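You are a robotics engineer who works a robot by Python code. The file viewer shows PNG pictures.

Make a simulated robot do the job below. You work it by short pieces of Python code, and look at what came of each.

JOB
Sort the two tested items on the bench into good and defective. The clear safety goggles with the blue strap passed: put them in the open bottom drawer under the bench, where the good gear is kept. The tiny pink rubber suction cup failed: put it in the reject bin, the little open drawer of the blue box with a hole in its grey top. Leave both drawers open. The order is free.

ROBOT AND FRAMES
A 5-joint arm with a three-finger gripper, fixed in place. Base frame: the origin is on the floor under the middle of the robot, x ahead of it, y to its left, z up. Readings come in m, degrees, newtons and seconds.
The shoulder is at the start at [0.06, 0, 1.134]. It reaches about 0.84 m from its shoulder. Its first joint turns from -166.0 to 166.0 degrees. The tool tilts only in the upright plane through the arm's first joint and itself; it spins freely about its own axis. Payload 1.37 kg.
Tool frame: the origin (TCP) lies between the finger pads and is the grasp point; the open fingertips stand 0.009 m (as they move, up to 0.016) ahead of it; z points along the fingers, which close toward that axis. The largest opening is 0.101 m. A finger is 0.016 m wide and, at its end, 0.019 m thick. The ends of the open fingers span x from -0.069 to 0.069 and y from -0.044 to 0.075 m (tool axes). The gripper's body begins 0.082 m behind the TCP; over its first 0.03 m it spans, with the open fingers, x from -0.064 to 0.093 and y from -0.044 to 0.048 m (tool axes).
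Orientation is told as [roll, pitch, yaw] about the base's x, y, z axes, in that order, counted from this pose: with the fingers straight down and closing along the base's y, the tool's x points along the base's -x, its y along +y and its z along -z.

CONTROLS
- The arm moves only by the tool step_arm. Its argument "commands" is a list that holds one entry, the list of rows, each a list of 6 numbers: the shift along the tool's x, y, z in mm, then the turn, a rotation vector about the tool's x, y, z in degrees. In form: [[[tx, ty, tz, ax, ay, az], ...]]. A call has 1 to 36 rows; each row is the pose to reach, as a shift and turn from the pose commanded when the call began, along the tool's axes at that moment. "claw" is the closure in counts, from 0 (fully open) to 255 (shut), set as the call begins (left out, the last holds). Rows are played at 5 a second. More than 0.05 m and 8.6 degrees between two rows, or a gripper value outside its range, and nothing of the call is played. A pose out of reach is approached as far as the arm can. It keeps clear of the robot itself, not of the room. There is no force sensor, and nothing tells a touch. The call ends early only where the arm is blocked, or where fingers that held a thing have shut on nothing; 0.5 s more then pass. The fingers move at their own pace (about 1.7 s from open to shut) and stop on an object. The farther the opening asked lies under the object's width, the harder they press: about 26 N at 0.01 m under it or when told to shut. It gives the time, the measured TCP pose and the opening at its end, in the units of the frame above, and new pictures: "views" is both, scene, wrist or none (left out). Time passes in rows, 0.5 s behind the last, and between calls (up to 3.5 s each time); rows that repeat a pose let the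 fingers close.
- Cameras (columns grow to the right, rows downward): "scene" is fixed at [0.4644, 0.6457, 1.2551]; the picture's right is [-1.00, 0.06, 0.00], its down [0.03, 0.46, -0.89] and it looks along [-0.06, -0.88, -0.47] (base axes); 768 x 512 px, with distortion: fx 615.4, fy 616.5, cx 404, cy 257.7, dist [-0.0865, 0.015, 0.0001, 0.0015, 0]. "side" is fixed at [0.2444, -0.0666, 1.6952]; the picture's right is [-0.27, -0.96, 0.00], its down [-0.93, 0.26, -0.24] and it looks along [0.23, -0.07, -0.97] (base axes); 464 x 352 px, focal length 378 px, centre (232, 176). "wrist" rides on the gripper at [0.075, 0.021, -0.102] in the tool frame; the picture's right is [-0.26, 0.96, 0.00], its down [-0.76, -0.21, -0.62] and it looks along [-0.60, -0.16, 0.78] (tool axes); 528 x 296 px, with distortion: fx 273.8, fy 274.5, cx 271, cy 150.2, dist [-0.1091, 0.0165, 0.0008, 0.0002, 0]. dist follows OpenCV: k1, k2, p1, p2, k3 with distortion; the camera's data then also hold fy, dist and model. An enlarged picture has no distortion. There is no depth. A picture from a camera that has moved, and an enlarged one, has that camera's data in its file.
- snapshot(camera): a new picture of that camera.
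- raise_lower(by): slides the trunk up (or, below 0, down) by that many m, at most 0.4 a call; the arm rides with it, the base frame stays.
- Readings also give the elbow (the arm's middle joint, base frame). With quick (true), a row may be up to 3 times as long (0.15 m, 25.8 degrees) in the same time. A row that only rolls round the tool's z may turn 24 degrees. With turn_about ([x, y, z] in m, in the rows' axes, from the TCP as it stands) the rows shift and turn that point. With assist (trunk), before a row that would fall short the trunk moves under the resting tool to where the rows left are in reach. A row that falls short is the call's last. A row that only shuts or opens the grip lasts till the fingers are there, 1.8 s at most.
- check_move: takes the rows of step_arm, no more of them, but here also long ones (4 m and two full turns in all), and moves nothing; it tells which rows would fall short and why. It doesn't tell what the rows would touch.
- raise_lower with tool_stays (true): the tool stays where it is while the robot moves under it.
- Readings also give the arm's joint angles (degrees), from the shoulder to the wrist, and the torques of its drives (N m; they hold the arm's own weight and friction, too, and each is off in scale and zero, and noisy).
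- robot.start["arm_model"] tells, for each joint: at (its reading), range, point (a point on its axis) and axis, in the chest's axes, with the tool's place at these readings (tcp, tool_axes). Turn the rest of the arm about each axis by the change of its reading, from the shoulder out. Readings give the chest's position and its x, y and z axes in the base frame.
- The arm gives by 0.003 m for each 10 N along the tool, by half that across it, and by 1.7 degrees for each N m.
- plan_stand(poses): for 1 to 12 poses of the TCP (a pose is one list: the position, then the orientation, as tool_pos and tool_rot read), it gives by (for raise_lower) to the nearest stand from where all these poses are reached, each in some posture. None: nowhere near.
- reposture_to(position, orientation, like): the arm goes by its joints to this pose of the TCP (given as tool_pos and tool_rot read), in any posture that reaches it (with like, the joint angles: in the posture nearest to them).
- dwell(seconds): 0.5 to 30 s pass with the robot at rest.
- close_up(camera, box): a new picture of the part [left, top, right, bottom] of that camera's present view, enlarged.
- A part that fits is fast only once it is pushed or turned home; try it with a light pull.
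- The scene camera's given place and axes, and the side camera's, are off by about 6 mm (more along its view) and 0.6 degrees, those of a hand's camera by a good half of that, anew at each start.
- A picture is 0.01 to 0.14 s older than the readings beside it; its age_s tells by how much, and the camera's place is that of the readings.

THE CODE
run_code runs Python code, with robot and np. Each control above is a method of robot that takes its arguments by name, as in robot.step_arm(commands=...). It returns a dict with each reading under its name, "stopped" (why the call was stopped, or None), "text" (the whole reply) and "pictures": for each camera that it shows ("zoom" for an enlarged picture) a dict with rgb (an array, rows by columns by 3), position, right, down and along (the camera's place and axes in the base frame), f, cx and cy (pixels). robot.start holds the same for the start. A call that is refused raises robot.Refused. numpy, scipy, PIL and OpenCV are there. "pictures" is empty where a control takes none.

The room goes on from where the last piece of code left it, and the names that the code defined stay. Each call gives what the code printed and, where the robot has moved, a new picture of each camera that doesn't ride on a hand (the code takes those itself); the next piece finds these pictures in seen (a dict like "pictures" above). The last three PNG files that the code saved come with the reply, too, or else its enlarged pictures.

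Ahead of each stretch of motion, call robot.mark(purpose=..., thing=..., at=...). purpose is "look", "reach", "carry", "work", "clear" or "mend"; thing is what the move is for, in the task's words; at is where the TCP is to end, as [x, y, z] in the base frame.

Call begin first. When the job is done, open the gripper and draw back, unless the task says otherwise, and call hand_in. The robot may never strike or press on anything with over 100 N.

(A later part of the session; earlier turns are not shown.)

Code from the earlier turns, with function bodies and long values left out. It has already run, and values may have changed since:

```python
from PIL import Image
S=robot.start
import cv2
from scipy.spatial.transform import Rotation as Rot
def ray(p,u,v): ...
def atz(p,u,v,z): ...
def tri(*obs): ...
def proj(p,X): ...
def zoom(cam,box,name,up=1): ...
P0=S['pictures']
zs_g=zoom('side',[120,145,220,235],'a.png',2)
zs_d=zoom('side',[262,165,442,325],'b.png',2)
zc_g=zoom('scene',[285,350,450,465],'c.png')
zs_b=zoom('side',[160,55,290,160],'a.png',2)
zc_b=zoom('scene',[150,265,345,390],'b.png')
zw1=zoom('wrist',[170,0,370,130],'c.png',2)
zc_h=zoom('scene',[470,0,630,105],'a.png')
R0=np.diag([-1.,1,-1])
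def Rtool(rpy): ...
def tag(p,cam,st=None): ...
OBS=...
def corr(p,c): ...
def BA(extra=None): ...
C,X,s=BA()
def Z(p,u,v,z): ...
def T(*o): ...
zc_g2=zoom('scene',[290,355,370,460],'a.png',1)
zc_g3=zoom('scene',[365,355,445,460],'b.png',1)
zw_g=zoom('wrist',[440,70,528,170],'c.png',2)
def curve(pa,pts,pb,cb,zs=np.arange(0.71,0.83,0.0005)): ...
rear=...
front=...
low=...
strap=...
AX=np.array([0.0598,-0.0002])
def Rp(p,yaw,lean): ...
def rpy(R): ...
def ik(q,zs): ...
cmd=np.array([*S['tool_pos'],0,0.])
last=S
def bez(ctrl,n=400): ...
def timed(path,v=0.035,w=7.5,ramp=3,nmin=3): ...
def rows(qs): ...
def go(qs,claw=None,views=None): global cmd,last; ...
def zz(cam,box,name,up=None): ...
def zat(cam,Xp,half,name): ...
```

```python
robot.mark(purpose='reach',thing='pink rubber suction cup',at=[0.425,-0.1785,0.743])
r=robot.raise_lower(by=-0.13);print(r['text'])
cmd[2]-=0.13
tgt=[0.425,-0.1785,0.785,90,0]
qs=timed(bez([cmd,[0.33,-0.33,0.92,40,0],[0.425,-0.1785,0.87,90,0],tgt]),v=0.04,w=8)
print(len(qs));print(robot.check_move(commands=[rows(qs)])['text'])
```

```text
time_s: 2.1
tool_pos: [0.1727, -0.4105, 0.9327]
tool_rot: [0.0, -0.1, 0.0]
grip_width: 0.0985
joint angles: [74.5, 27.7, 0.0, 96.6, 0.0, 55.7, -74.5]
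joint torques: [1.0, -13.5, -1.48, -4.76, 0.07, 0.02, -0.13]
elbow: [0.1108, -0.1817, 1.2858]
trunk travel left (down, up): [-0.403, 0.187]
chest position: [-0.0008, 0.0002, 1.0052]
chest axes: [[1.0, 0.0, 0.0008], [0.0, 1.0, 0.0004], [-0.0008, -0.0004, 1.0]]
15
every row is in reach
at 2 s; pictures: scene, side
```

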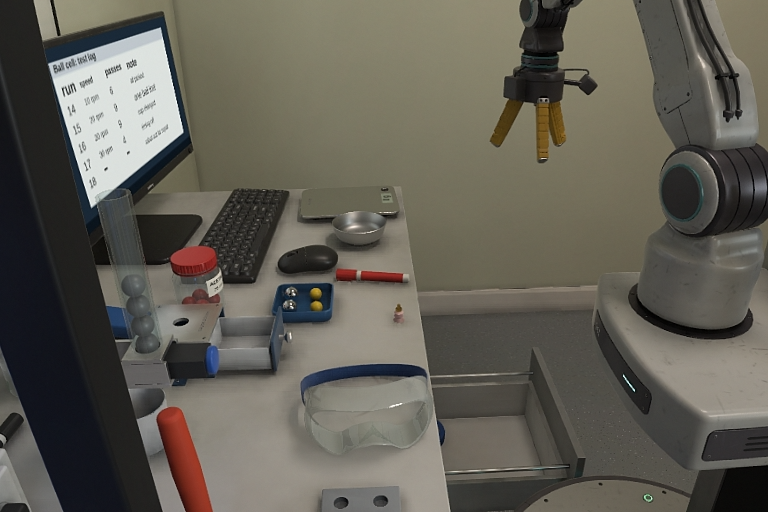

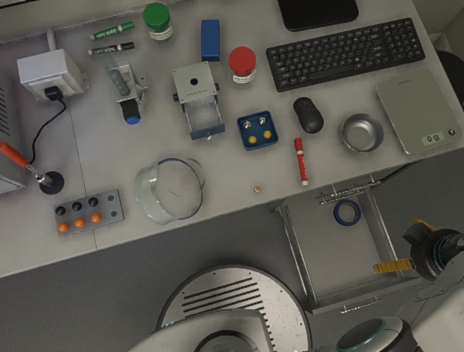

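```python
go(qs,claw=130,views='wrist')
w1=tag(dict(last['pictures']['wrist']),'wrist',last)
w1z=zz('wrist',[0,0,528,296],'a.png')
c1=zat('scene',[0.425,-0.1785,0.80],105,'b.png')
w1c=zat('wrist',[0.425,-0.1785,0.735],70,'c.png')
print(proj(corr(w1c,C),np.array([X['cuptop'],X['cupbase']])))
```

```text
time_s: 5.5
tool_pos: [0.4255, -0.1771, 0.7865]
tool_rot: [0.0, 0.0, 90.2]
grip_width: 0.0488
joint angles: [25.9, 41.4, 0.0, 110.1, 0.0, 28.5, -116.0]
joint torques: [0.85, -14.66, -1.29, -3.54, 0.07, 0.18, -0.19]
elbow: [0.2835, -0.1081, 1.2332]
joints allow a turn about the tool's z of: [280.0, -50.0]
trunk travel left (down, up): [-0.403, 0.187]
chest position: [-0.0009, -0.0005, 1.0042]
chest axes: [[1.0, 0.0, -0.0001], [0.0, 1.0, -0.0001], [0.0001, 0.0001, 1.0]]
stopped None | cmd [ 0.425  -0.1785  0.785  90.      0.    ] [ 0.  0. 90.]
[[529.61511732 395.25344273]
 [530.8439604  236.71226929]]
at 5 s; pictures: scene, side, a.png, b.png, c.png
```

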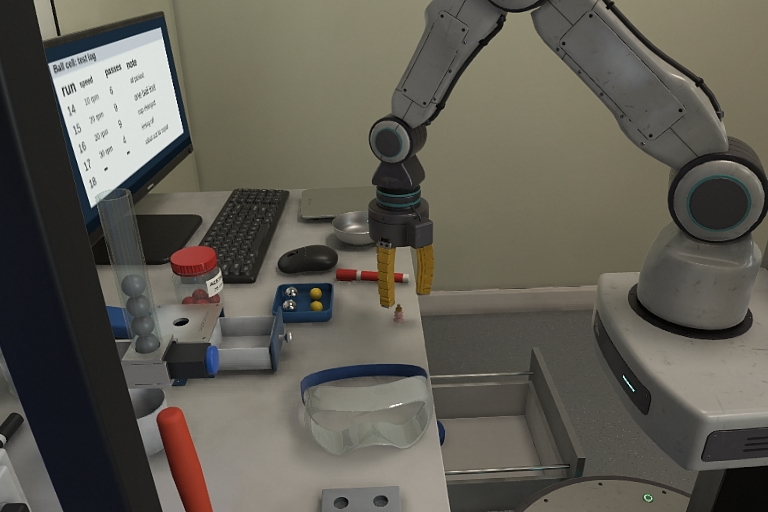

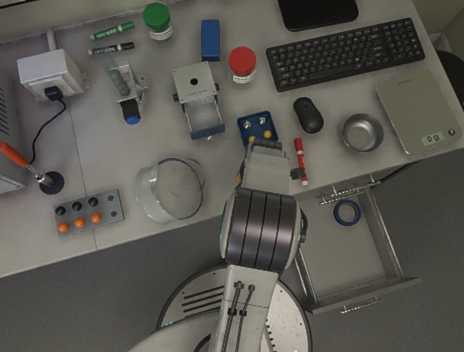

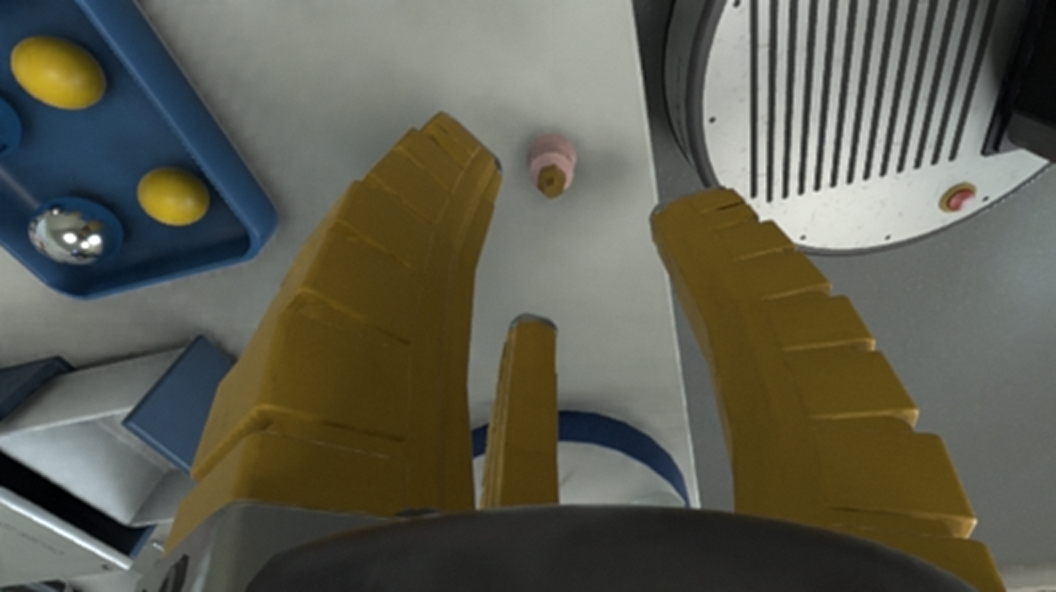

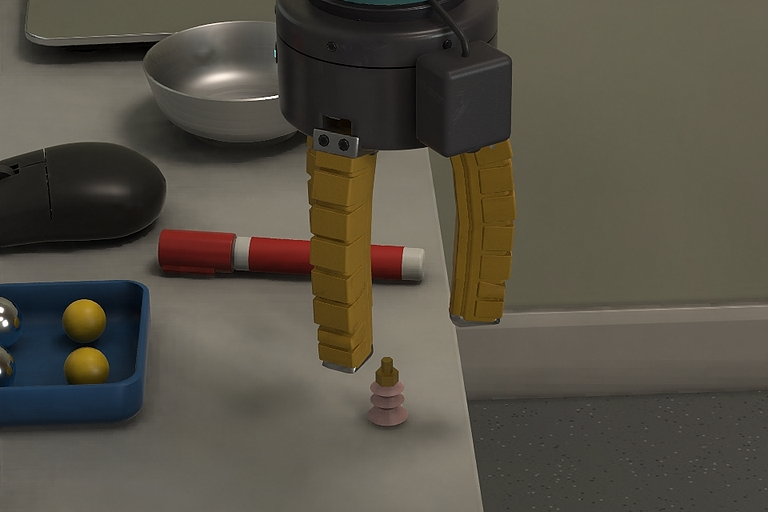

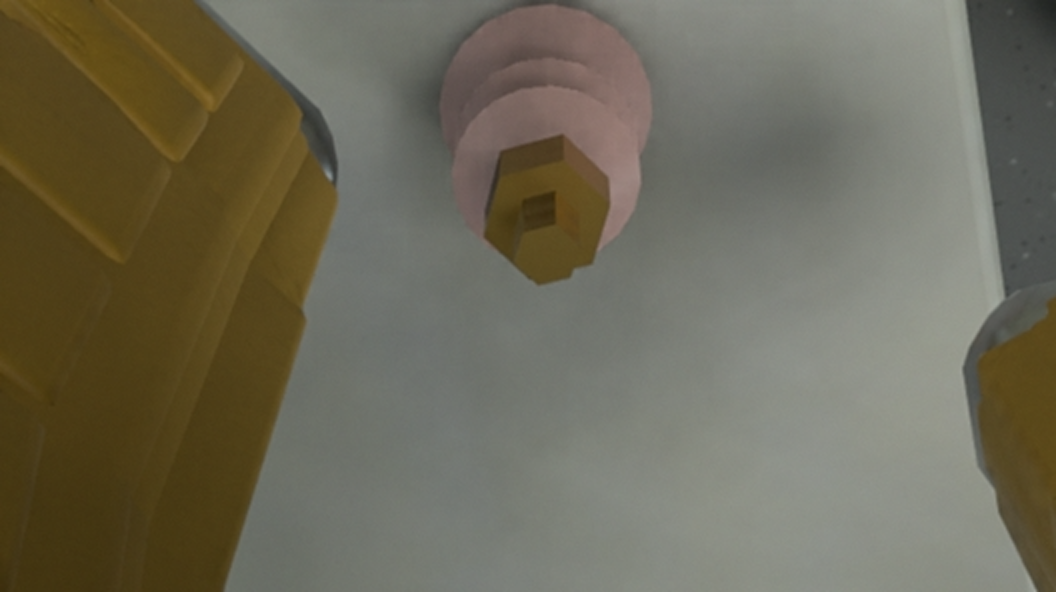

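```python
w1a=zz('wrist',[0,10,200,160],'a.png')
w1b=zz('wrist',[0,150,200,280],'b.png')
c1b=zz('scene',[360,225,450,330],'c.png')
for n in ('y1','y2','s1'): print(n,proj(corr(w1a,C),X[n]))
for n in ('bf1','bf2','sc2'): print(n,proj(corr(w1b,C),X[n]))
st1=last
```

```text
y1 [[144.04039067 182.08525051]]
y2 [[359.91487893 408.54941706]]
s1 [[-52.52833933 265.43566856]]
bf1 [[302.5661262  335.38952072]]
bf2 [[628.60343578 579.14025401]]
sc2 [[258.31596739 651.0600928 ]]
at 5 s; pictures: a.png, b.png, c.png
```

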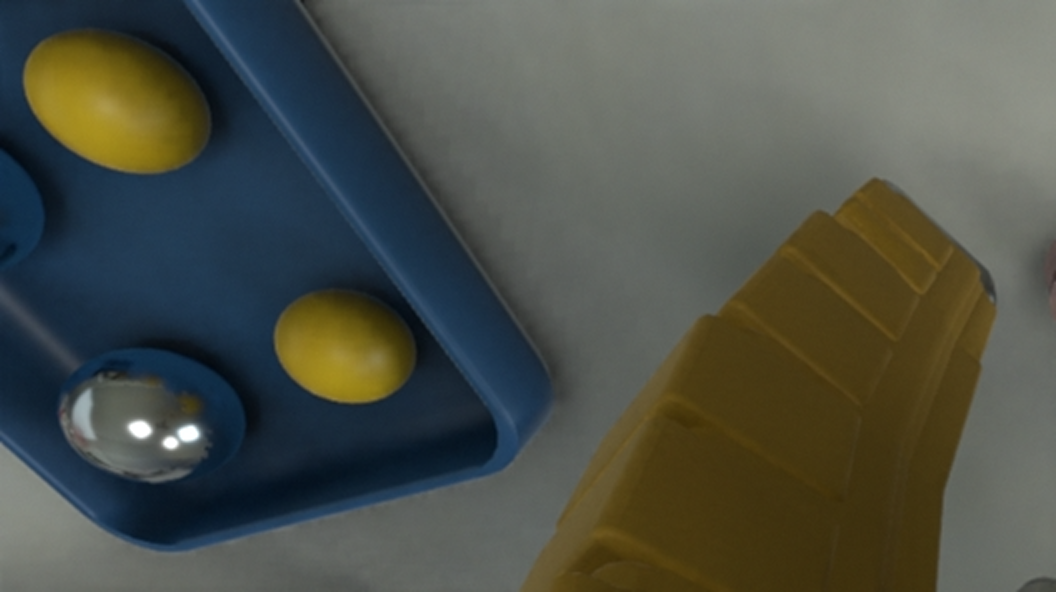

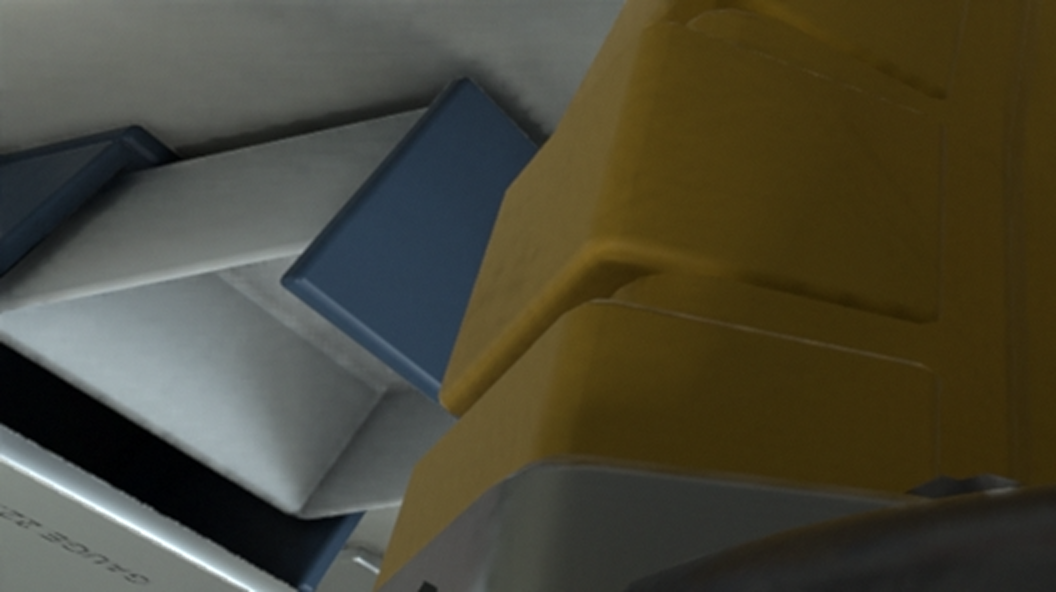

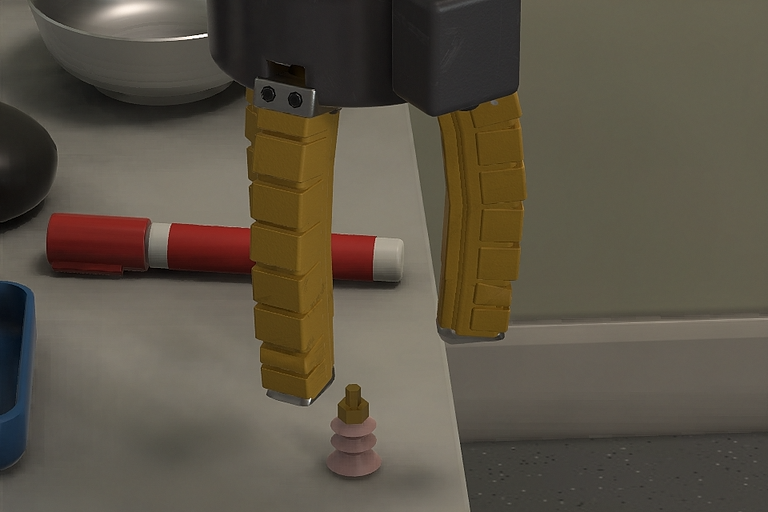

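```python
OBS['cuptop']+=[(w1c,545,253)];OBS['cupbase']+=[(w1c,546,106)]
OBS['y1']+=[(w1a,120,102)];OBS['y2']+=[(w1a,346,346)];OBS['bf1']+=[(w1b,289,281)]
OBS['s2']=[(zc_b,555,171),(zs_b,615,468),(w1a,138,424)]
OBS['bf3']=[(zs_b,465,513),(w1b,466,79)]
def extra(X,c):
    g=(X['g1']+X['g2'])/2; gt=Rtool(S['tool_rot']).T@(g-np.array(S['tool_pos']))
    g2=Rtool(st1['tool_rot'])@Rot.from_euler('z',120,degrees=True).apply(gt)+np.array(st1['tool_pos'])
    return list((proj(corr(c1b,c),g2)[0]-[281.5,96.5])/6)
C,X,s=BA(extra)
print(s.cost,C.reshape(3,6).round(4),s.fun[-11:].round(1))
for n in X: print(n,X[n].round(4),tri(*[(corr(p,C),u,v) for p,u,v in OBS[n]])[1])
```

```text
16.513874238590958 [[-0.0005 -0.0048 -0.0006 -0.0118 -0.0047  0.0039]
 [ 0.0025  0.0018 -0.0034 -0.0021 -0.0018 -0.0024]
 [-0.0032 -0.0053 -0.001   0.007   0.0018  0.0019]] [ 0.   0.1 -0.  -0.3  0.2  0.1  0.1  0.4  0.2  1.  -0.7]
cuptop [ 0.4266 -0.186   0.7488] [0.0001, 0.0002, 0.0001]
cupbase [ 0.4265 -0.1861  0.7205] [0.0003, 0.0003, 0.0]
y1 [ 0.5624 -0.2549  0.733 ] [0.0002, 0.0001, 0.0002, 0.0002]
s1 [ 0.603  -0.2529  0.7356] [0.0001, 0.0001]
y2 [ 0.5585 -0.2121  0.7331] [0.0003, 0.0002, 0.0002]
hole [ 0.7402 -0.1022  0.7829] [0.0002, 0.0002]
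sc1 [ 0.6971 -0.1448  0.7834] [0.0001, 0.0001]
sc2 [ 0.6974 -0.0593  0.7835] [0.0001, 0.0001]
sc3 [ 0.7833 -0.145   0.7833] [0.0001, 0.0001]
band [ 0.4915 -0.3243  0.7276] [0.0008, 0.0004, 0.0004]
g1 [ 0.1773 -0.3676  1.1526] [0.0001, 0.0001]
g2 [ 0.1684 -0.3678  1.1525] [0.0, 0.0]
h1 [ 0.3809 -0.5968  0.5159] [0.0001, 0.0001]
h2 [ 0.3823 -0.4285  0.5157] [0.0002, 0.0002]
h3 [ 0.3792 -0.5952  0.3682] [0.0003, 0.0003]
h4 [ 0.383  -0.4278  0.366 ] [0.0003, 0.0003]
tape [ 0.3426 -0.6061  0.0922] [0.0001, 0.0001]
p1 [ 0.0217 -0.7187  0.2711] [0.0001, 0.0001]
p2 [ 0.0371 -0.7175  0.2724] [0.0001, 0.0001]
p3 [ 0.0221 -0.3044  0.2711] [0.0004, 0.0004]
p4 [ 0.0381 -0.3043  0.2723] [0.0003, 0.0003]
r1 [ 0.04   -0.6825  0.2121] [0.0002, 0.0002]
r2 [ 0.0394 -0.3396  0.2122] [0.0006, 0.0006]
fl [ 0.0514 -0.6764  0.0663] [0.0001, 0.0001]
bt [ 0.051  -0.6766  0.1803] [0.0011, 0.0011]
bf1 [ 0.6056 -0.1483  0.7754] [0.0002, 0.0003, 0.0004]
bf2 [ 0.606  -0.0564  0.7765] [0.0003, 0.0003]
s2 [ 0.6015 -0.2104  0.7387] [0.0009, 0.0002, 0.0007]
bf3 [ 0.604  -0.1485  0.7262] [0.0001, 0.0001]
at 5 s; pictures: none, as the robot has not moved
```

```python
w1t=zz('wrist',[200,40,400,180],'a.png')
def t2b(st,pt): return (Rtool(st['tool_rot'])@np.atleast_2d(pt).T).T+np.array(st['tool_pos'])
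def fing(r,z,w=0): return np.array([[r*np.cos(a)-w*np.sin(a),r*np.sin(a)+w*np.cos(a),z] for a in np.radians([90,-30,210])])
def draw(p,pts,name,col=(255,0,0),im=None):
    im=p['rgb'].copy() if im is None else im
    for u,v in proj(corr(p,C),np.array(pts)):
        if abs(u)<5000 and abs(v)<5000: cv2.circle(im,(int(round(u)),int(round(v))),2,col,-1)
    Image.fromarray(im).save(name);return im
pts=np.vstack([fing(0.0244,z,w) for z in (0,0.005,0.01,0.015) for w in (0,)]+[fing(r,0.015,w) for r in (0.03,0.043) for w in (-.008,.008)])
draw(w1t,t2b(st1,pts),'a.png');draw(c1b,t2b(st1,pts),'b.png')
pts=np.vstack([fing(0.0493,0),fing(0.055,0.009),fing(0.075,0.0,.008),fing(0.075,0.0,-.008)])
draw(zc_h,t2b(S,pts),'c.png');
```

```text
at 5 s; pictures: a.png, b.png, c.png
```

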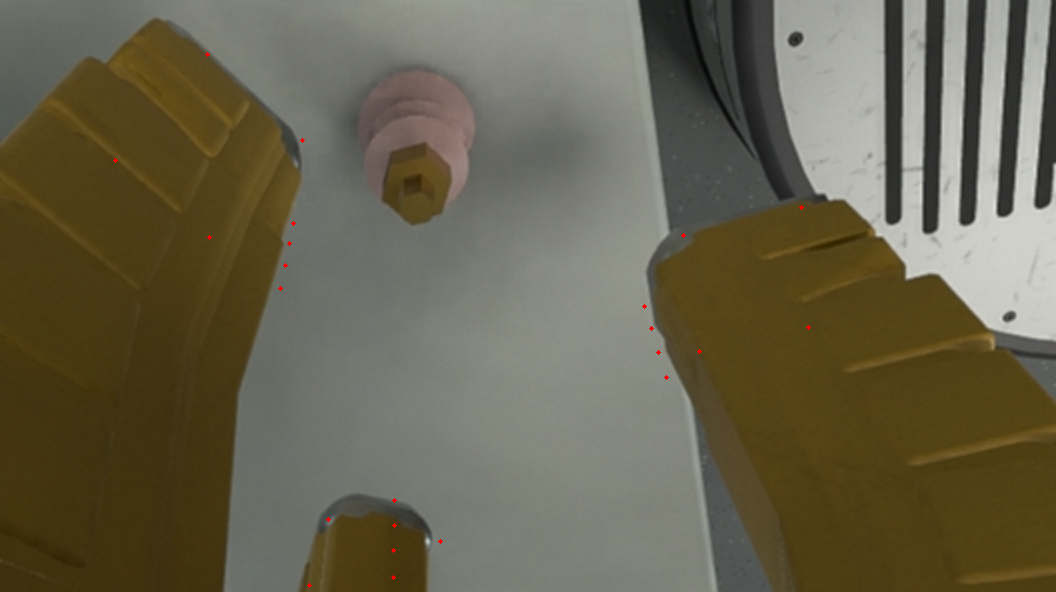

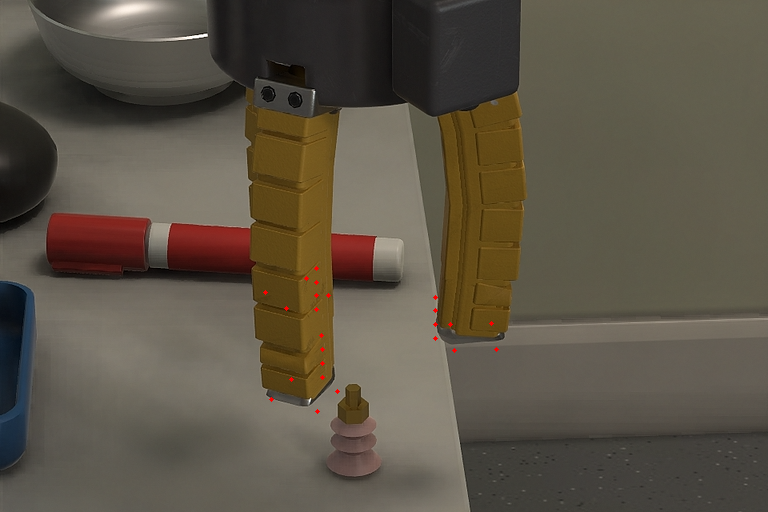

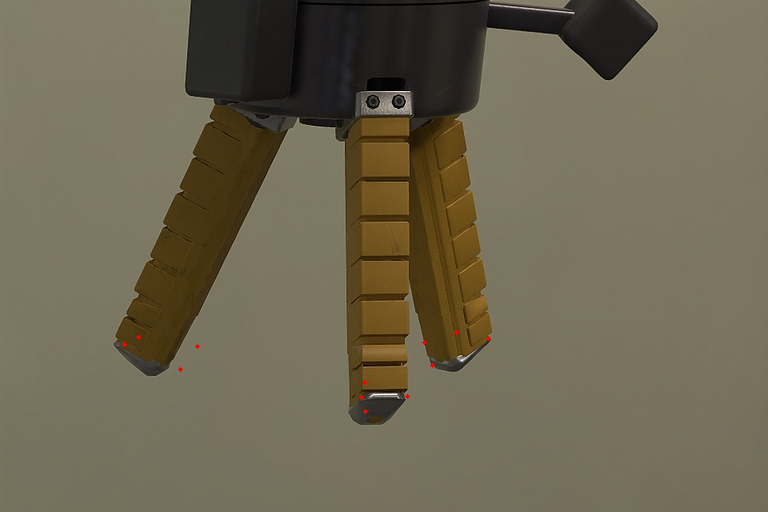

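```python
robot.mark(purpose='reach',thing='pink rubber suction cup',at=[0.426,-0.1865,0.742])
tgt=[0.4257,-0.187,0.741,90,0]
qs=timed(bez([cmd,[0.4257,-0.187,0.77,90,0],tgt]),v=0.018,ramp=2)
go(qs)
w2=zz('wrist',[170,60,380,200],'a.png');c2=zz('scene',[365,270,440,335],'b.png')
print(proj(corr(w2,C),np.array([X['cuptop'],X['cupbase']])))
st2=last
draw(w2,t2b(last,[[0,0,z] for z in (last['tool_pos'][2]-X['cuptop'][2],0.01,last['tool_pos'][2]-X['cupbase'][2])]),'a.png');
```

```text
time_s: 6.8
tool_pos: [0.4271, -0.1865, 0.7403]
tool_rot: [0.0, 0.0, 90.1]
grip_width: 0.0488
joint angles: [27.0, 48.2, 0.0, 108.6, 0.0, 23.2, -117.0]
joint torques: [0.87, -15.41, -1.2, -2.98, 0.06, 0.08, -0.14]
elbow: [0.3058, -0.1247, 1.202]
joints allow a turn about the tool's z of: [290.0, -50.0]
trunk travel left (down, up): [-0.403, 0.187]
chest position: [-0.0008, -0.0005, 1.0042]
chest axes: [[1.0, 0.0, 0.0], [0.0, 1.0, -0.0001], [0.0, 0.0001, 1.0]]
stopped None | cmd [ 0.4257 -0.187   0.741  90.      0.    ] [ 0.  0. 90.]
[[551.99748866 371.14414303]
 [547.81796908 230.63630547]]
at 7 s; pictures: scene, side, b.png, a.png
```

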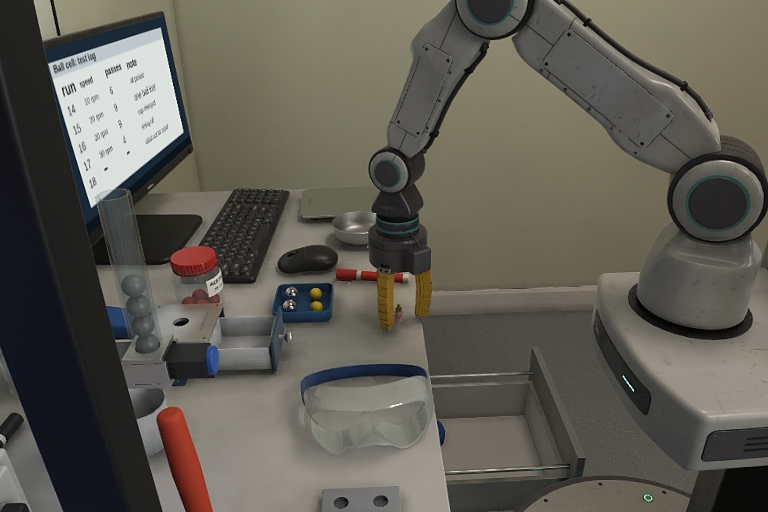

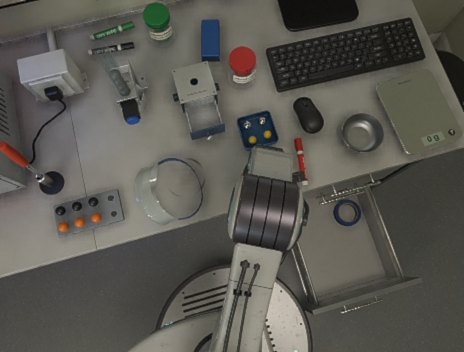

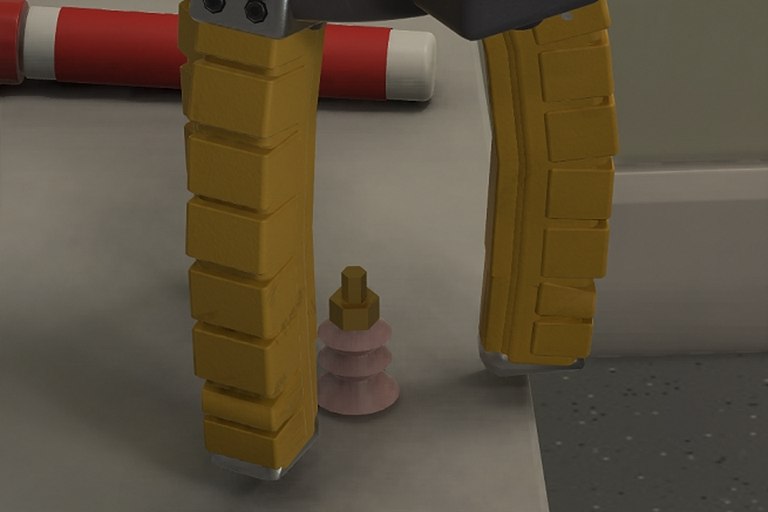

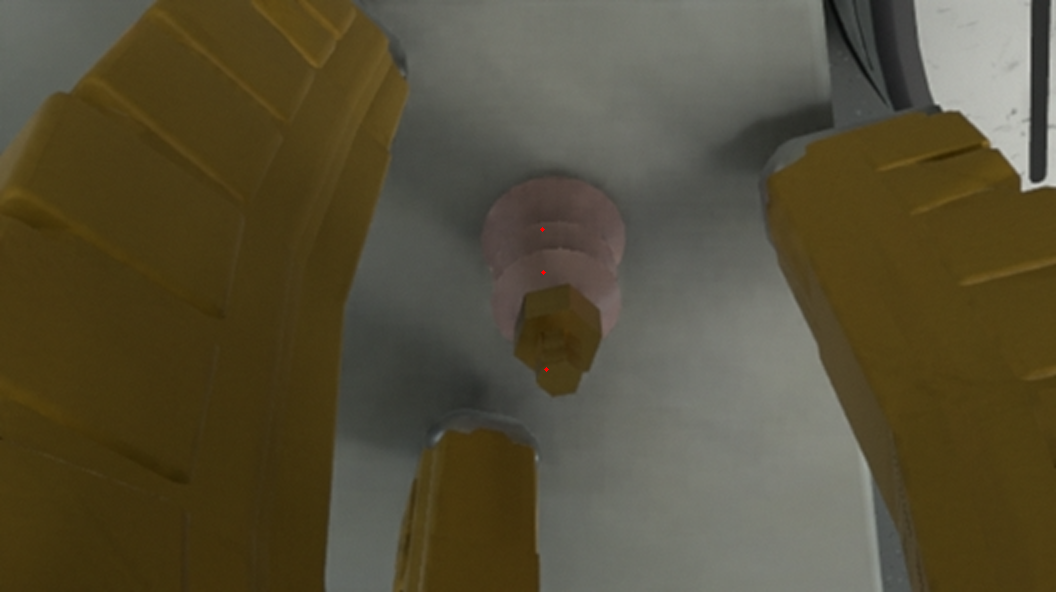

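```python
tgt=[0.4243,-0.1866,0.741,90,0]
go([tgt]*4,claw=236)
w3=zz('wrist',[170,60,380,200],'a.png');c3=zz('scene',[360,262,445,335],'b.png');st3=last
```

```text
time_s: 7.9
tool_pos: [0.4254, -0.1867, 0.7408]
tool_rot: [-0.1, 0.0, 90.1]
grip_width: 0.0092
joint angles: [27.1, 47.9, 0.0, 109.1, 0.0, 22.9, -117.1]
joint torques: [0.86, -15.28, -1.16, -2.81, 0.06, 0.21, -0.08]
elbow: [0.3021, -0.1241, 1.2061]
joints allow a turn about the tool's z of: [290.0, -50.0]
trunk travel left (down, up): [-0.403, 0.187]
chest position: [-0.0009, -0.0005, 1.0042]
chest axes: [[1.0, 0.0, 0.0], [0.0, 1.0, -0.0001], [0.0, 0.0001, 1.0]]
stopped None | cmd [ 0.4243 -0.1866  0.741  90.      0.    ] [ 0.  0. 90.]
at 8 s; pictures: scene, side, a.png, b.png
```

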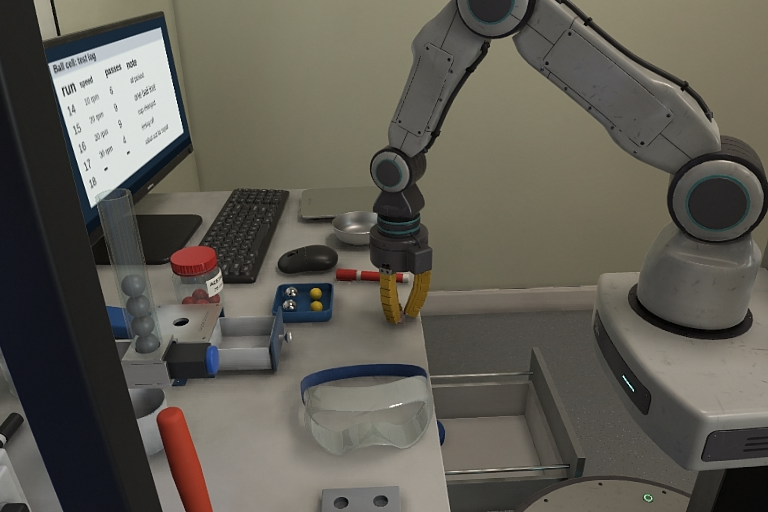

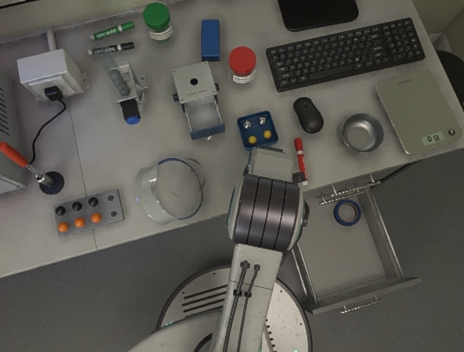

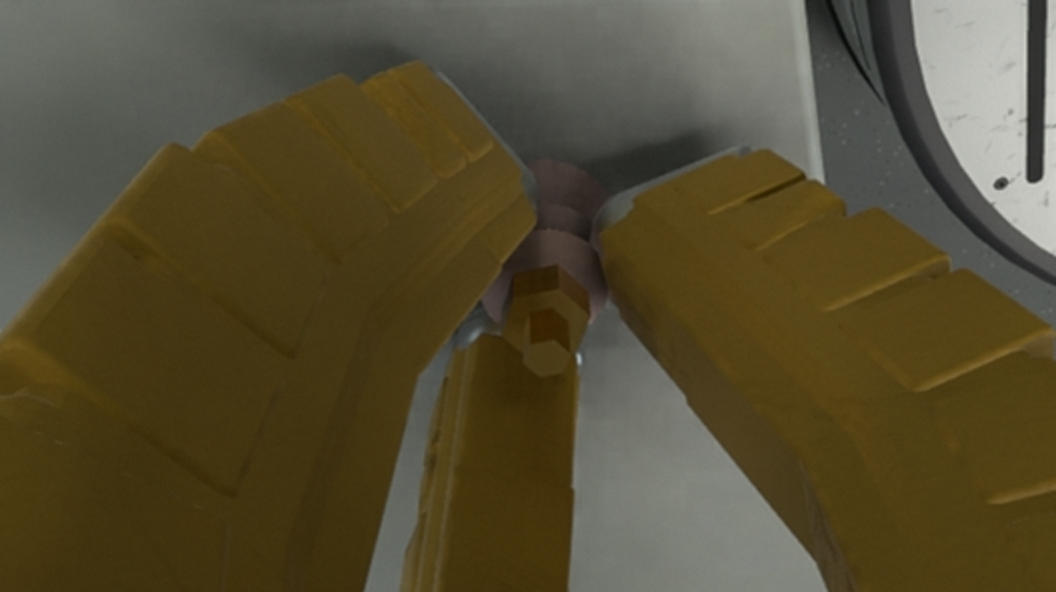

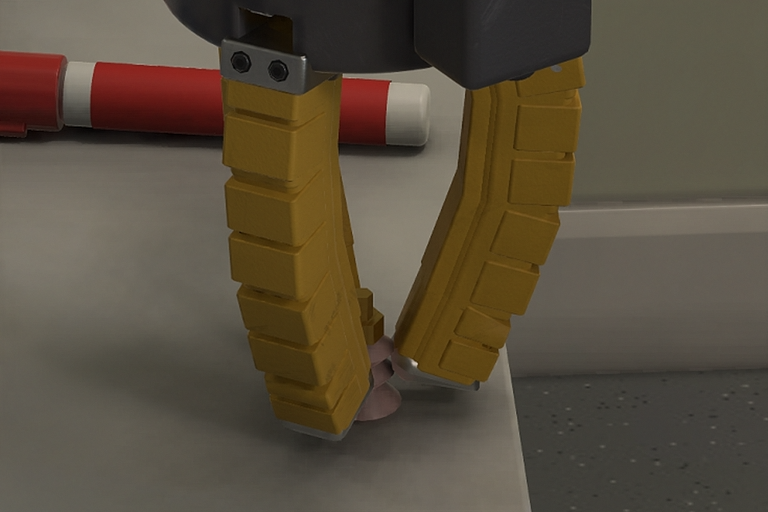

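```python
def aty(p,u,v,y):
    o,d=ray(corr(p,C),u,v);return o+d*(y-o[1])/d[1]
tp=np.array(st3['tool_pos'])
for uv in [(476,390),(486,382),(499,350),(511,318),(528,310),(540,268),(559,222),(570,205),(575,160),(581,100),(394,350)]:
    print(uv,(aty(c3,*uv,tp[1]+(0.008 if uv[0]>400 else 0))-tp).round(4))
zb1=zz('scene',[200,300,300,380],'a.png');zb2=zz('side',[172,88,238,146],'b.png')
```

```text
(476, 390) [-0.025   0.008  -0.0128]
(486, 382) [-0.0272  0.008  -0.0108]
(499, 350) [-0.0301  0.008  -0.0025]
(511, 318) [-0.0327  0.008   0.0058]
(528, 310) [-0.0365  0.008   0.0078]
(540, 268) [-0.0391  0.008   0.0186]
(559, 222) [-0.0432  0.008   0.0302]
(570, 205) [-0.0456  0.008   0.0345]
(575, 160) [-0.0465  0.008   0.0458]
(581, 100) [-0.0476  0.008   0.0608]
(394, 350) [-0.007   0.     -0.0065]
at 8 s; pictures: a.png, b.png
```

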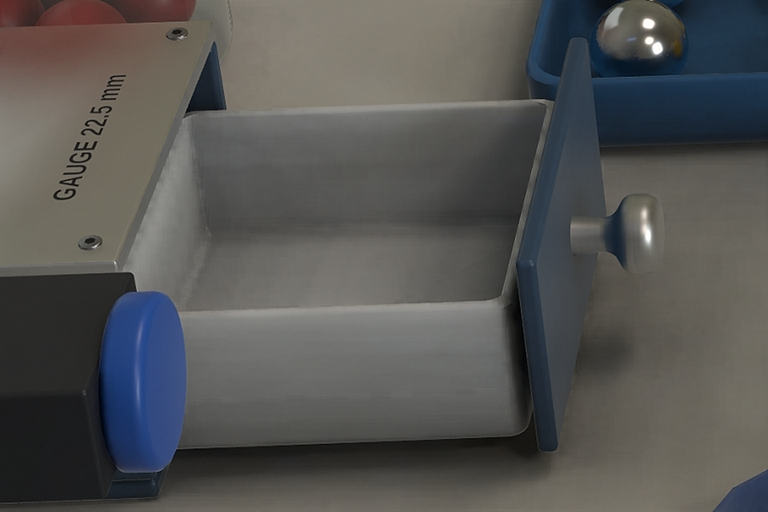

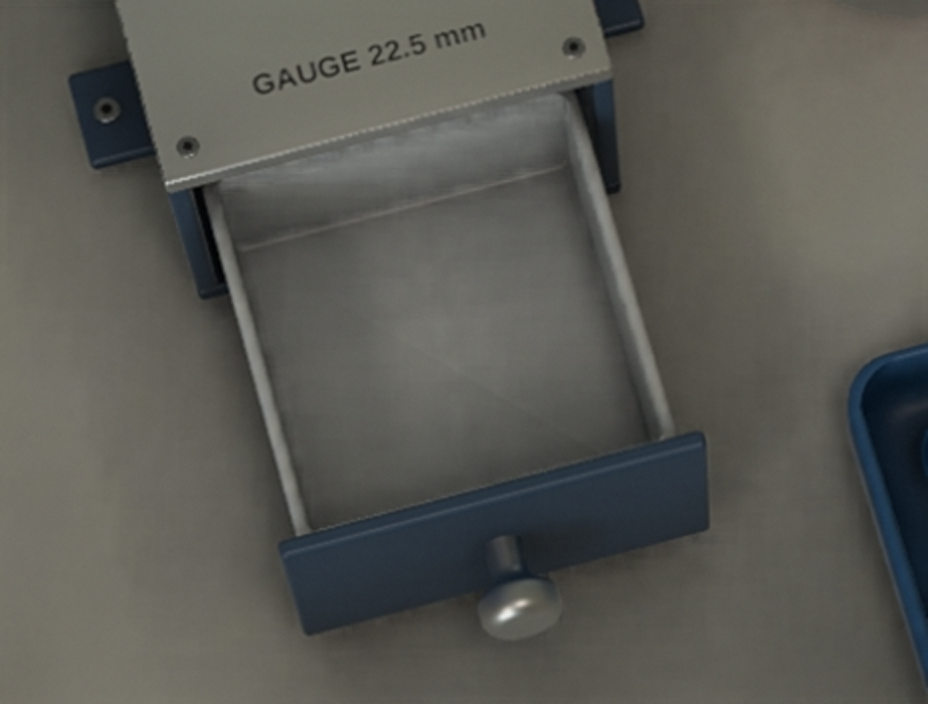

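```python
print('plate corners',T((zb1,211,22),(zb2,609,70)),T((zb1,117,264),(zb2,165,184)))
print('panel inner top',T((zb1,571,39),(zb2,702,432)),T((zb1,519,263),(zb2,280,543)))
print('rim back far',T((zb1,187,115),(zb2,570,94)))
print('floor back far',T((zb1,209,232),(zb2,568,166)))
zr=0.7635
print('rim scene',[Z(zb1,*uv,zr) for uv in [(190,116),(546,104),(500,298),(190,311),(400,106)]])
print('rim side',[Z(zb2,*uv,zr) for uv in [(566,97),(668,433),(311,532),(219,185)]])
print('floor side',[Z(zb2,*uv,0.727) for uv in [(568,166),(241,249)]], 'floor scene',aty(zb1,400,226,-0.141))
prof=np.array([[0.0255,0.0135],[0.0275,0.0108],[0.0305,0.0025],[0.0365,-0.0078],[0.040,-0.0186],[0.0435,-0.0302],[0.046,-0.0345],[0.047,-0.046],[0.048,-0.061]])
zsamp=np.linspace(-0.06,0.0135,50)
def hand(op):
    r=np.interp(zsamp,prof[::-1,1],prof[::-1,0])+op*np.clip((zsamp+0.06)/0.07,0,2)
    return np.vstack([fing(a,z,w) for a,z in zip(r,zsamp) for w in(-.008,.008)])
H=hand(0.004)
def clear(q,H=H):
    P=(Rp(q[:3],q[3],q[4])@H.T).T+q[:3]
    def w(d,top): 
        h=P[:,2]-top;return np.where(h>0,np.hypot(np.maximum(d,0),h),d).min()
    return np.array([w(P[:,0]-0.608,0.777),w(P[:,0]-0.612,zr),w(0.690-P[:,0],0.7835),w(P[:,1]+0.1413,zr),w(-0.063-P[:,1],zr)])
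from scipy.optimize import minimize
for z in (0.750,0.754,0.758,0.762):
    for yaw in (90,100,105,110,120,130,135,140,150):
        o=minimize(lambda v:-clear(np.array([v[0],v[1],z,yaw,4])).min(),[0.651,-0.102],method='Nelder-Mead',options=dict(xatol=1e-5,fatol=1e-6))
        print(z,yaw,o.x.round(4),round(-o.fun,4),end=' | ')
    print()
```

```text
plate corners (array([ 0.6905, -0.1511,  0.7823]), [0.0004, 0.0004]) (array([ 0.6904, -0.0525,  0.7825]), [0.0001, 0.0001])
panel inner top (array([ 0.6072, -0.1486,  0.7758]), [0.0003, 0.0003]) (array([ 0.6069, -0.0559,  0.7765]), [0.0002, 0.0002])
rim back far (array([ 0.6973, -0.1433,  0.7618]), [0.0004, 0.0004])
floor back far (array([ 0.6959, -0.1408,  0.7302]), [0.0007, 0.0007])
rim scene [array([ 0.6962, -0.1404,  0.7635]), array([ 0.6134, -0.1401,  0.7635]), array([ 0.6133, -0.0619,  0.7635]), array([ 0.6797, -0.0615,  0.7635]), array([ 0.6477, -0.1415,  0.7635])]
rim side [array([ 0.6957, -0.1421,  0.7635]), array([ 0.6135, -0.1426,  0.7635]), array([ 0.6125, -0.0628,  0.7635]), array([ 0.6961, -0.0635,  0.7635])]
floor side [array([ 0.6967, -0.1411,  0.727 ]), array([ 0.6972, -0.0644,  0.727 ])] floor scene [ 0.65150538 -0.141       0.73011012]
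0.75 90 [ 0.6551 -0.1023] -0.0 | 0.75 100 [ 0.6563 -0.1049] 0.0004 | 0.75 105 [ 0.6551 -0.106 ] -0.0005 | 0.75 110 [ 0.6538 -0.1036] -0.0013 | 0.75 120 [ 0.6509 -0.1023] -0.0019 | 0.75 130 [ 0.6484 -0.1035] -0.0014 | 0.75 135 [ 0.6472 -0.1041] -0.0007 | 0.75 140 [ 0.646  -0.1047] 0.0002 | 0.75 150 [ 0.6403 -0.1023] -0.0004 | 
0.754 90 [ 0.6604 -0.1025] 0.0009 | 0.754 100 [ 0.6559 -0.1047] 0.0013 | 0.754 105 [ 0.6546 -0.1076] 0.0004 | 0.754 110 [ 0.6534 -0.1033] -0.0004 | 0.754 120 [ 0.6508 -0.1022] -0.0011 | 0.754 130 [ 0.6482 -0.106 ] -0.0004 | 0.754 135 [ 0.647  -0.1039] 0.0003 | 0.754 140 [ 0.6459 -0.1046] 0.0009 | 0.754 150 [ 0.6466 -0.1024] 0.0005 | 
0.758 90 [ 0.6573 -0.1025] 0.0022 | 0.758 100 [ 0.6556 -0.1053] 0.0021 | 0.758 105 [ 0.6543 -0.1084] 0.0011 | 0.758 110 [ 0.6529 -0.1028] 0.0004 | 0.758 120 [ 0.6503 -0.1014] -0.0002 | 0.758 130 [ 0.648  -0.1027] 0.0003 | 0.758 135 [ 0.6468 -0.1033] 0.0009 | 0.758 140 [ 0.6457 -0.1043] 0.0019 | 0.758 150 [ 0.6468 -0.1025] 0.0015 | 
0.762 90 [ 0.6593 -0.1024] 0.0038 | 0.762 100 [ 0.6551 -0.1052] 0.0029 | 0.762 105 [ 0.6539 -0.1087] 0.0019 | 0.762 110 [ 0.6527 -0.1113] 0.0012 | 0.762 120 [ 0.6502 -0.1153] 0.0006 | 0.762 130 [ 0.6477 -0.1102] 0.0012 | 0.762 135 [ 0.6465 -0.1076] 0.002 | 0.762 140 [ 0.6453 -0.105 ] 0.0029 | 0.762 150 [ 0.6419 -0.1024] 0.0032 |
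at 8 s; pictures: none, as the robot has not moved
```

```python
robot.mark(purpose='carry',thing='pink rubber suction cup',at=[0.656,-0.103,0.757])
tgt=[0.6555,-0.1035,0.787,94,4]
x0,y0=cmd[:2]
path=bez([cmd,[x0,y0,0.83,90,0],[0.50,-0.16,0.83,91,1.5],[0.655,-0.1035,0.865,94,5],tgt])
qs=timed(path,v=0.028,ramp=3)
for q in qs: print(q.round(3),ik(q,1.0042)[-1])
t=robot.check_move(commands=[rows(qs)])['text'];print(t)
if t.startswith('every row'):
    go(qs);st4=last
    w4=zz('wrist',[0,0,528,296],'a.png');c4=zz('scene',[190,265,320,385],'b.png')
```

```text
[ 4.2400e-01 -1.8700e-01  7.4500e-01  9.0001e+01  1.0000e-03] 0.41
[ 4.2600e-01 -1.8600e-01  7.5900e-01  9.0018e+01  2.6000e-02] 0.41
[ 0.432 -0.184  0.779 90.109  0.156] 0.415
[ 0.448 -0.178  0.8   90.346  0.477] 0.426
[ 0.469 -0.171  0.814 90.682  0.913] 0.442
[ 0.492 -0.162  0.823 91.066  1.394] 0.459
[ 0.516 -0.154  0.829 91.477  1.889] 0.478
[ 0.541 -0.145  0.833 91.905  2.385] 0.497
[ 0.566 -0.136  0.834 92.345  2.871] 0.516
[ 0.591 -0.127  0.834 92.793  3.338] 0.536
[ 0.615 -0.118  0.83  93.243  3.762] 0.555
[ 0.638 -0.11   0.82  93.671  4.084] 0.574
[ 0.652 -0.105  0.804 93.934  4.151] 0.585
[ 0.655 -0.104  0.791 93.996  4.053] 0.588
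[ 0.656 -0.104  0.787 94.     4.   ] 0.588
every row is in reach
time_s: 11.7
tool_pos: [0.6544, -0.1029, 0.7876]
tool_rot: [-3.9, 1.0, 93.9]
grip_width: 0.0088
joint angles: [9.9, 69.9, 0.0, 42.1, 0.0, 63.9, -103.7]
joint torques: [0.78, -20.72, -1.74, -4.98, 0.0, 0.0, -0.19]
elbow: [0.3839, -0.0608, 1.0881]
joints allow a turn about the tool's z of: [270.0, -60.0]
trunk travel left (down, up): [-0.403, 0.187]
chest position: [-0.0004, -0.0002, 1.0042]
chest axes: [[1.0, 0.0, -0.0005], [0.0, 1.0, -0.0004], [0.0005, 0.0004, 1.0]]
stopped None | cmd [ 0.6555 -0.1035  0.787  94.      4.    ] [-3.9  1.  94. ]
at 12 s; pictures: scene, side, a.png, b.png
```

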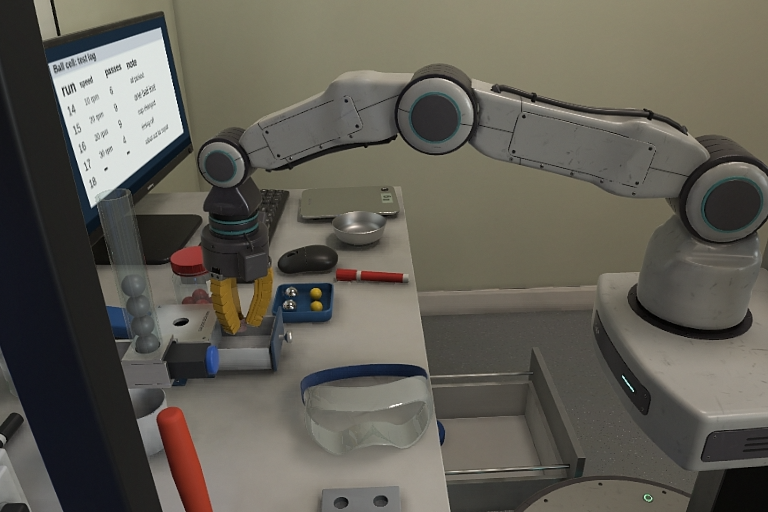

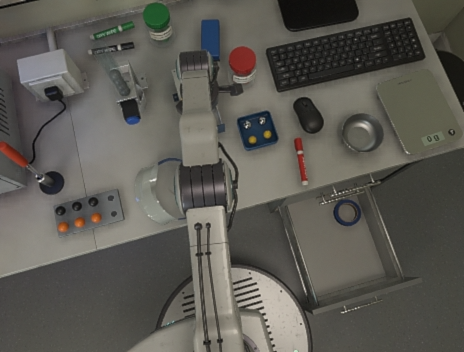

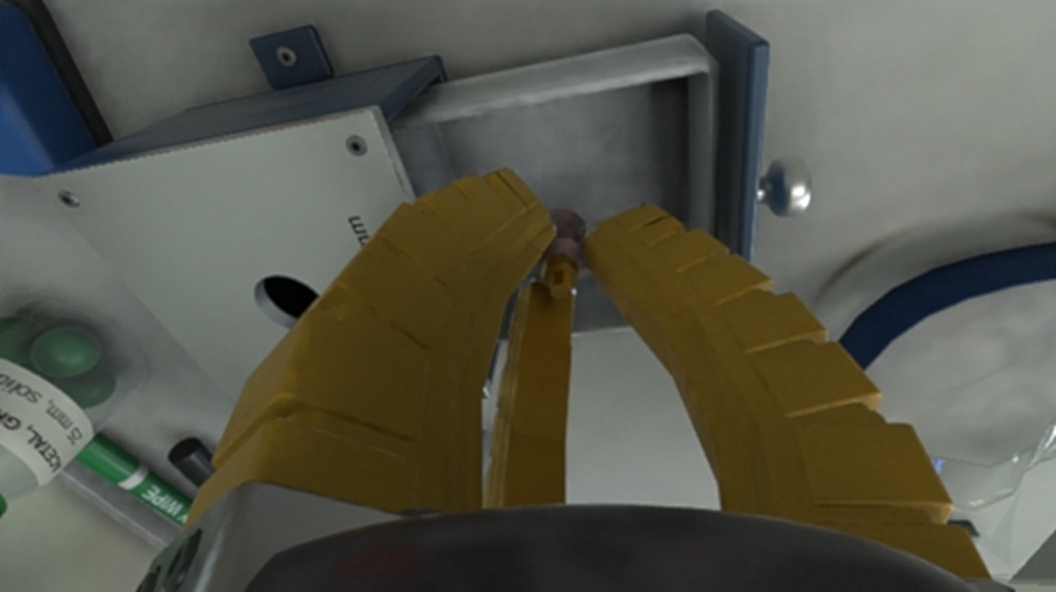

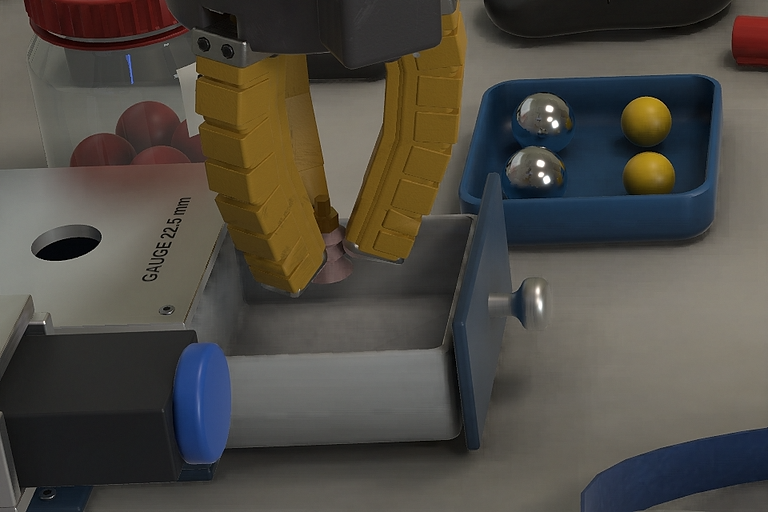

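```python
for n,uv in (('sc1',(356,146)),('sc3',(68,198)),('bf1',(760,44))):
    print(n,proj(corr(w4,C),X[n]).round(1),uv,(Z(w4,*uv,X[n][2])-X[n]).round(4))
print('rim in wrist',[Z(w4,*uv,zr) for uv in [(600,328),(600,90),(712,72),(712,200)]])
draw(c4,t2b(st4,hand(0)[::1]),'a.png'); draw(w4,t2b(st4,hand(0)),'b.png')
for z in (0.752,0.755,0.758):
  for lean in (3,):
    for yaw in (90,93,96,99):
        o=minimize(lambda v:(np.exp(-clear(np.array([v[0],v[1],z,yaw,lean]))/0.001)).sum(),[0.655,-0.102],method='Nelder-Mead',options=dict(xatol=1e-5,fatol=1e-6))
        print(z,lean,yaw,o.x.round(4),clear(np.array([*o.x,z,yaw,lean])).round(4),ik([*o.x,z,yaw,lean],1.0042)[-1])
```

```text
sc1 [[357.9 149.1]] (356, 146) [ 0.0001 -0.0008  0.    ]
sc3 [[ 70.8 202.4]] (68, 198) [-0.0003 -0.0012  0.    ]
bf1 [[759.2  45.1]] (760, 44) [-0.0001 -0.0002 -0.    ]
rim in wrist [array([ 0.6501, -0.0641,  0.7635]), array([ 0.6397, -0.1425,  0.7635]), array([ 0.6128, -0.1417,  0.7635]), array([ 0.6125, -0.1077,  0.7635])]
0.752 3 90 [ 0.6583 -0.1029] [0.0043 0.0044 0.0036 0.     0.001 ] 0.595
0.752 3 93 [ 0.6576 -0.1035] [0.0033 0.0034 0.0027 0.0001 0.0009] 0.595
0.752 3 96 [ 0.6568 -0.1037] [0.0023 0.0025 0.0018 0.0005 0.0006] 0.594
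0.752 3 99 [ 0.6561 -0.104 ] [0.0017 0.0017 0.001  0.0012 0.0005] 0.593
0.755 3 90 [ 0.658  -0.1021] [0.0048 0.005  0.0043 0.0012 0.001 ] 0.595
0.755 3 93 [ 0.6573 -0.1025] [0.0038 0.004  0.0032 0.0015 0.0008] 0.594
0.755 3 96 [ 0.6565 -0.1036] [0.0029 0.0031 0.0024 0.0013 0.0011] 0.594
0.755 3 99 [ 0.6557 -0.1044] [0.0021 0.0023 0.0016 0.0014 0.0014] 0.593
0.758 3 90 [ 0.6577 -0.1026] [0.0054 0.0056 0.0048 0.002  0.0023] 0.594
0.758 3 93 [ 0.657  -0.1031] [0.0044 0.0046 0.0038 0.0022 0.0022] 0.594
0.758 3 96 [ 0.6562 -0.1038] [0.0034 0.0037 0.0029 0.0023 0.0023] 0.593
0.758 3 99 [ 0.6555 -0.1044] [0.0026 0.0029 0.0021 0.0026 0.0026] 0.593
at 12 s; pictures: a.png, b.png
```

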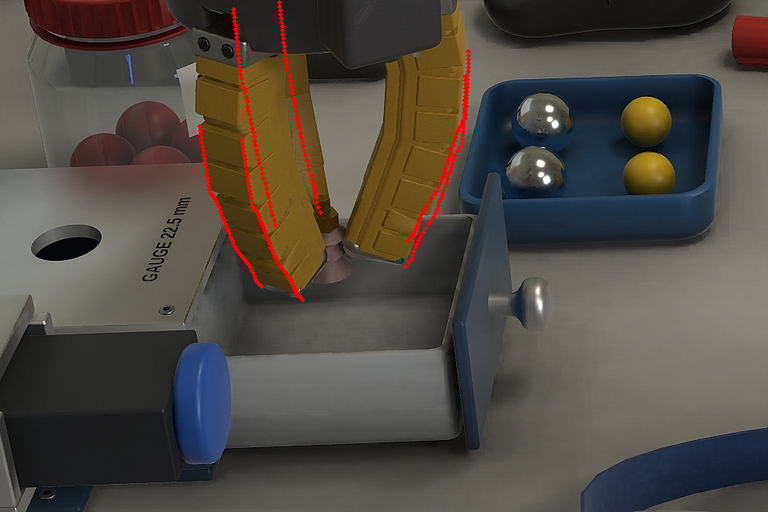

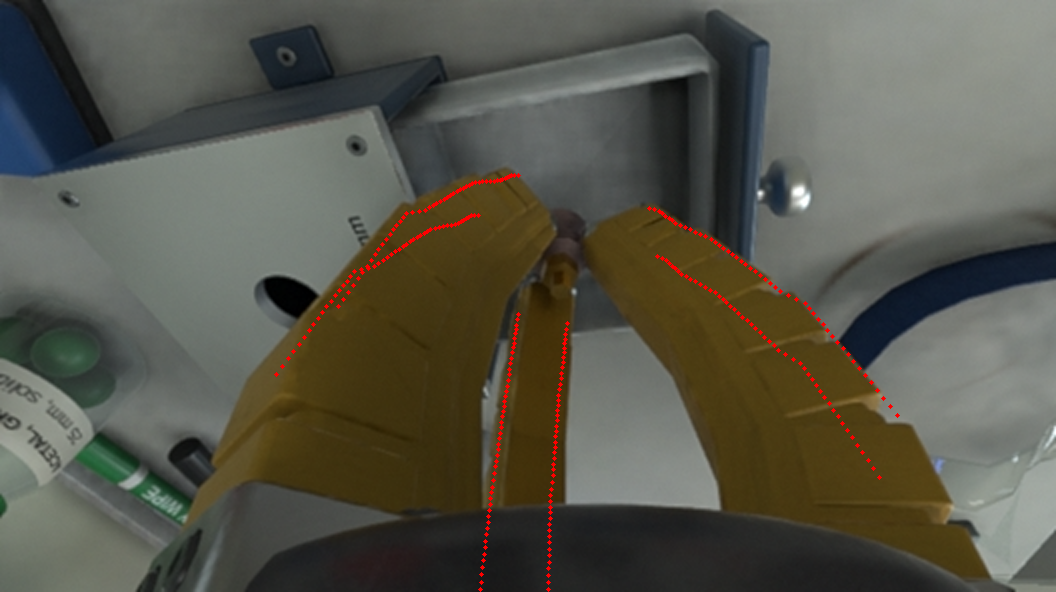

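```python
tgt=[0.6565,-0.1043,0.755,94,3.2]
qs=timed(bez([cmd,[0.6565,-0.1043,0.772,94,3.4],tgt]),v=0.012,ramp=2)
go(qs)
w5=zz('wrist',[120,0,440,200],'a.png');c5=zz('scene',[200,295,300,380],'b.png')
```

```text
time_s: 13.0
tool_pos: [0.6568, -0.104, 0.7555]
tool_rot: [-2.9, 0.7, 93.9]
grip_width: 0.0088
joint angles: [9.9, 75.5, 0.0, 36.1, 0.0, 65.3, -103.8]
joint torques: [0.98, -21.3, -1.83, -4.95, 0.02, -0.01, -0.1]
elbow: [0.3929, -0.0566, 1.0564]
joints allow a turn about the tool's z of: [270.0, -60.0]
trunk travel left (down, up): [-0.403, 0.187]
chest position: [0.0003, 0.0007, 1.0039]
chest axes: [[1.0, 0.0, -0.0006], [0.0, 1.0, -0.0004], [0.0006, 0.0004, 1.0]]
stopped None | cmd [ 0.6565 -0.1043  0.755  94.      3.2   ] [-3.1  0.8 94. ]
at 13 s; pictures: scene, side, a.png, b.png
```

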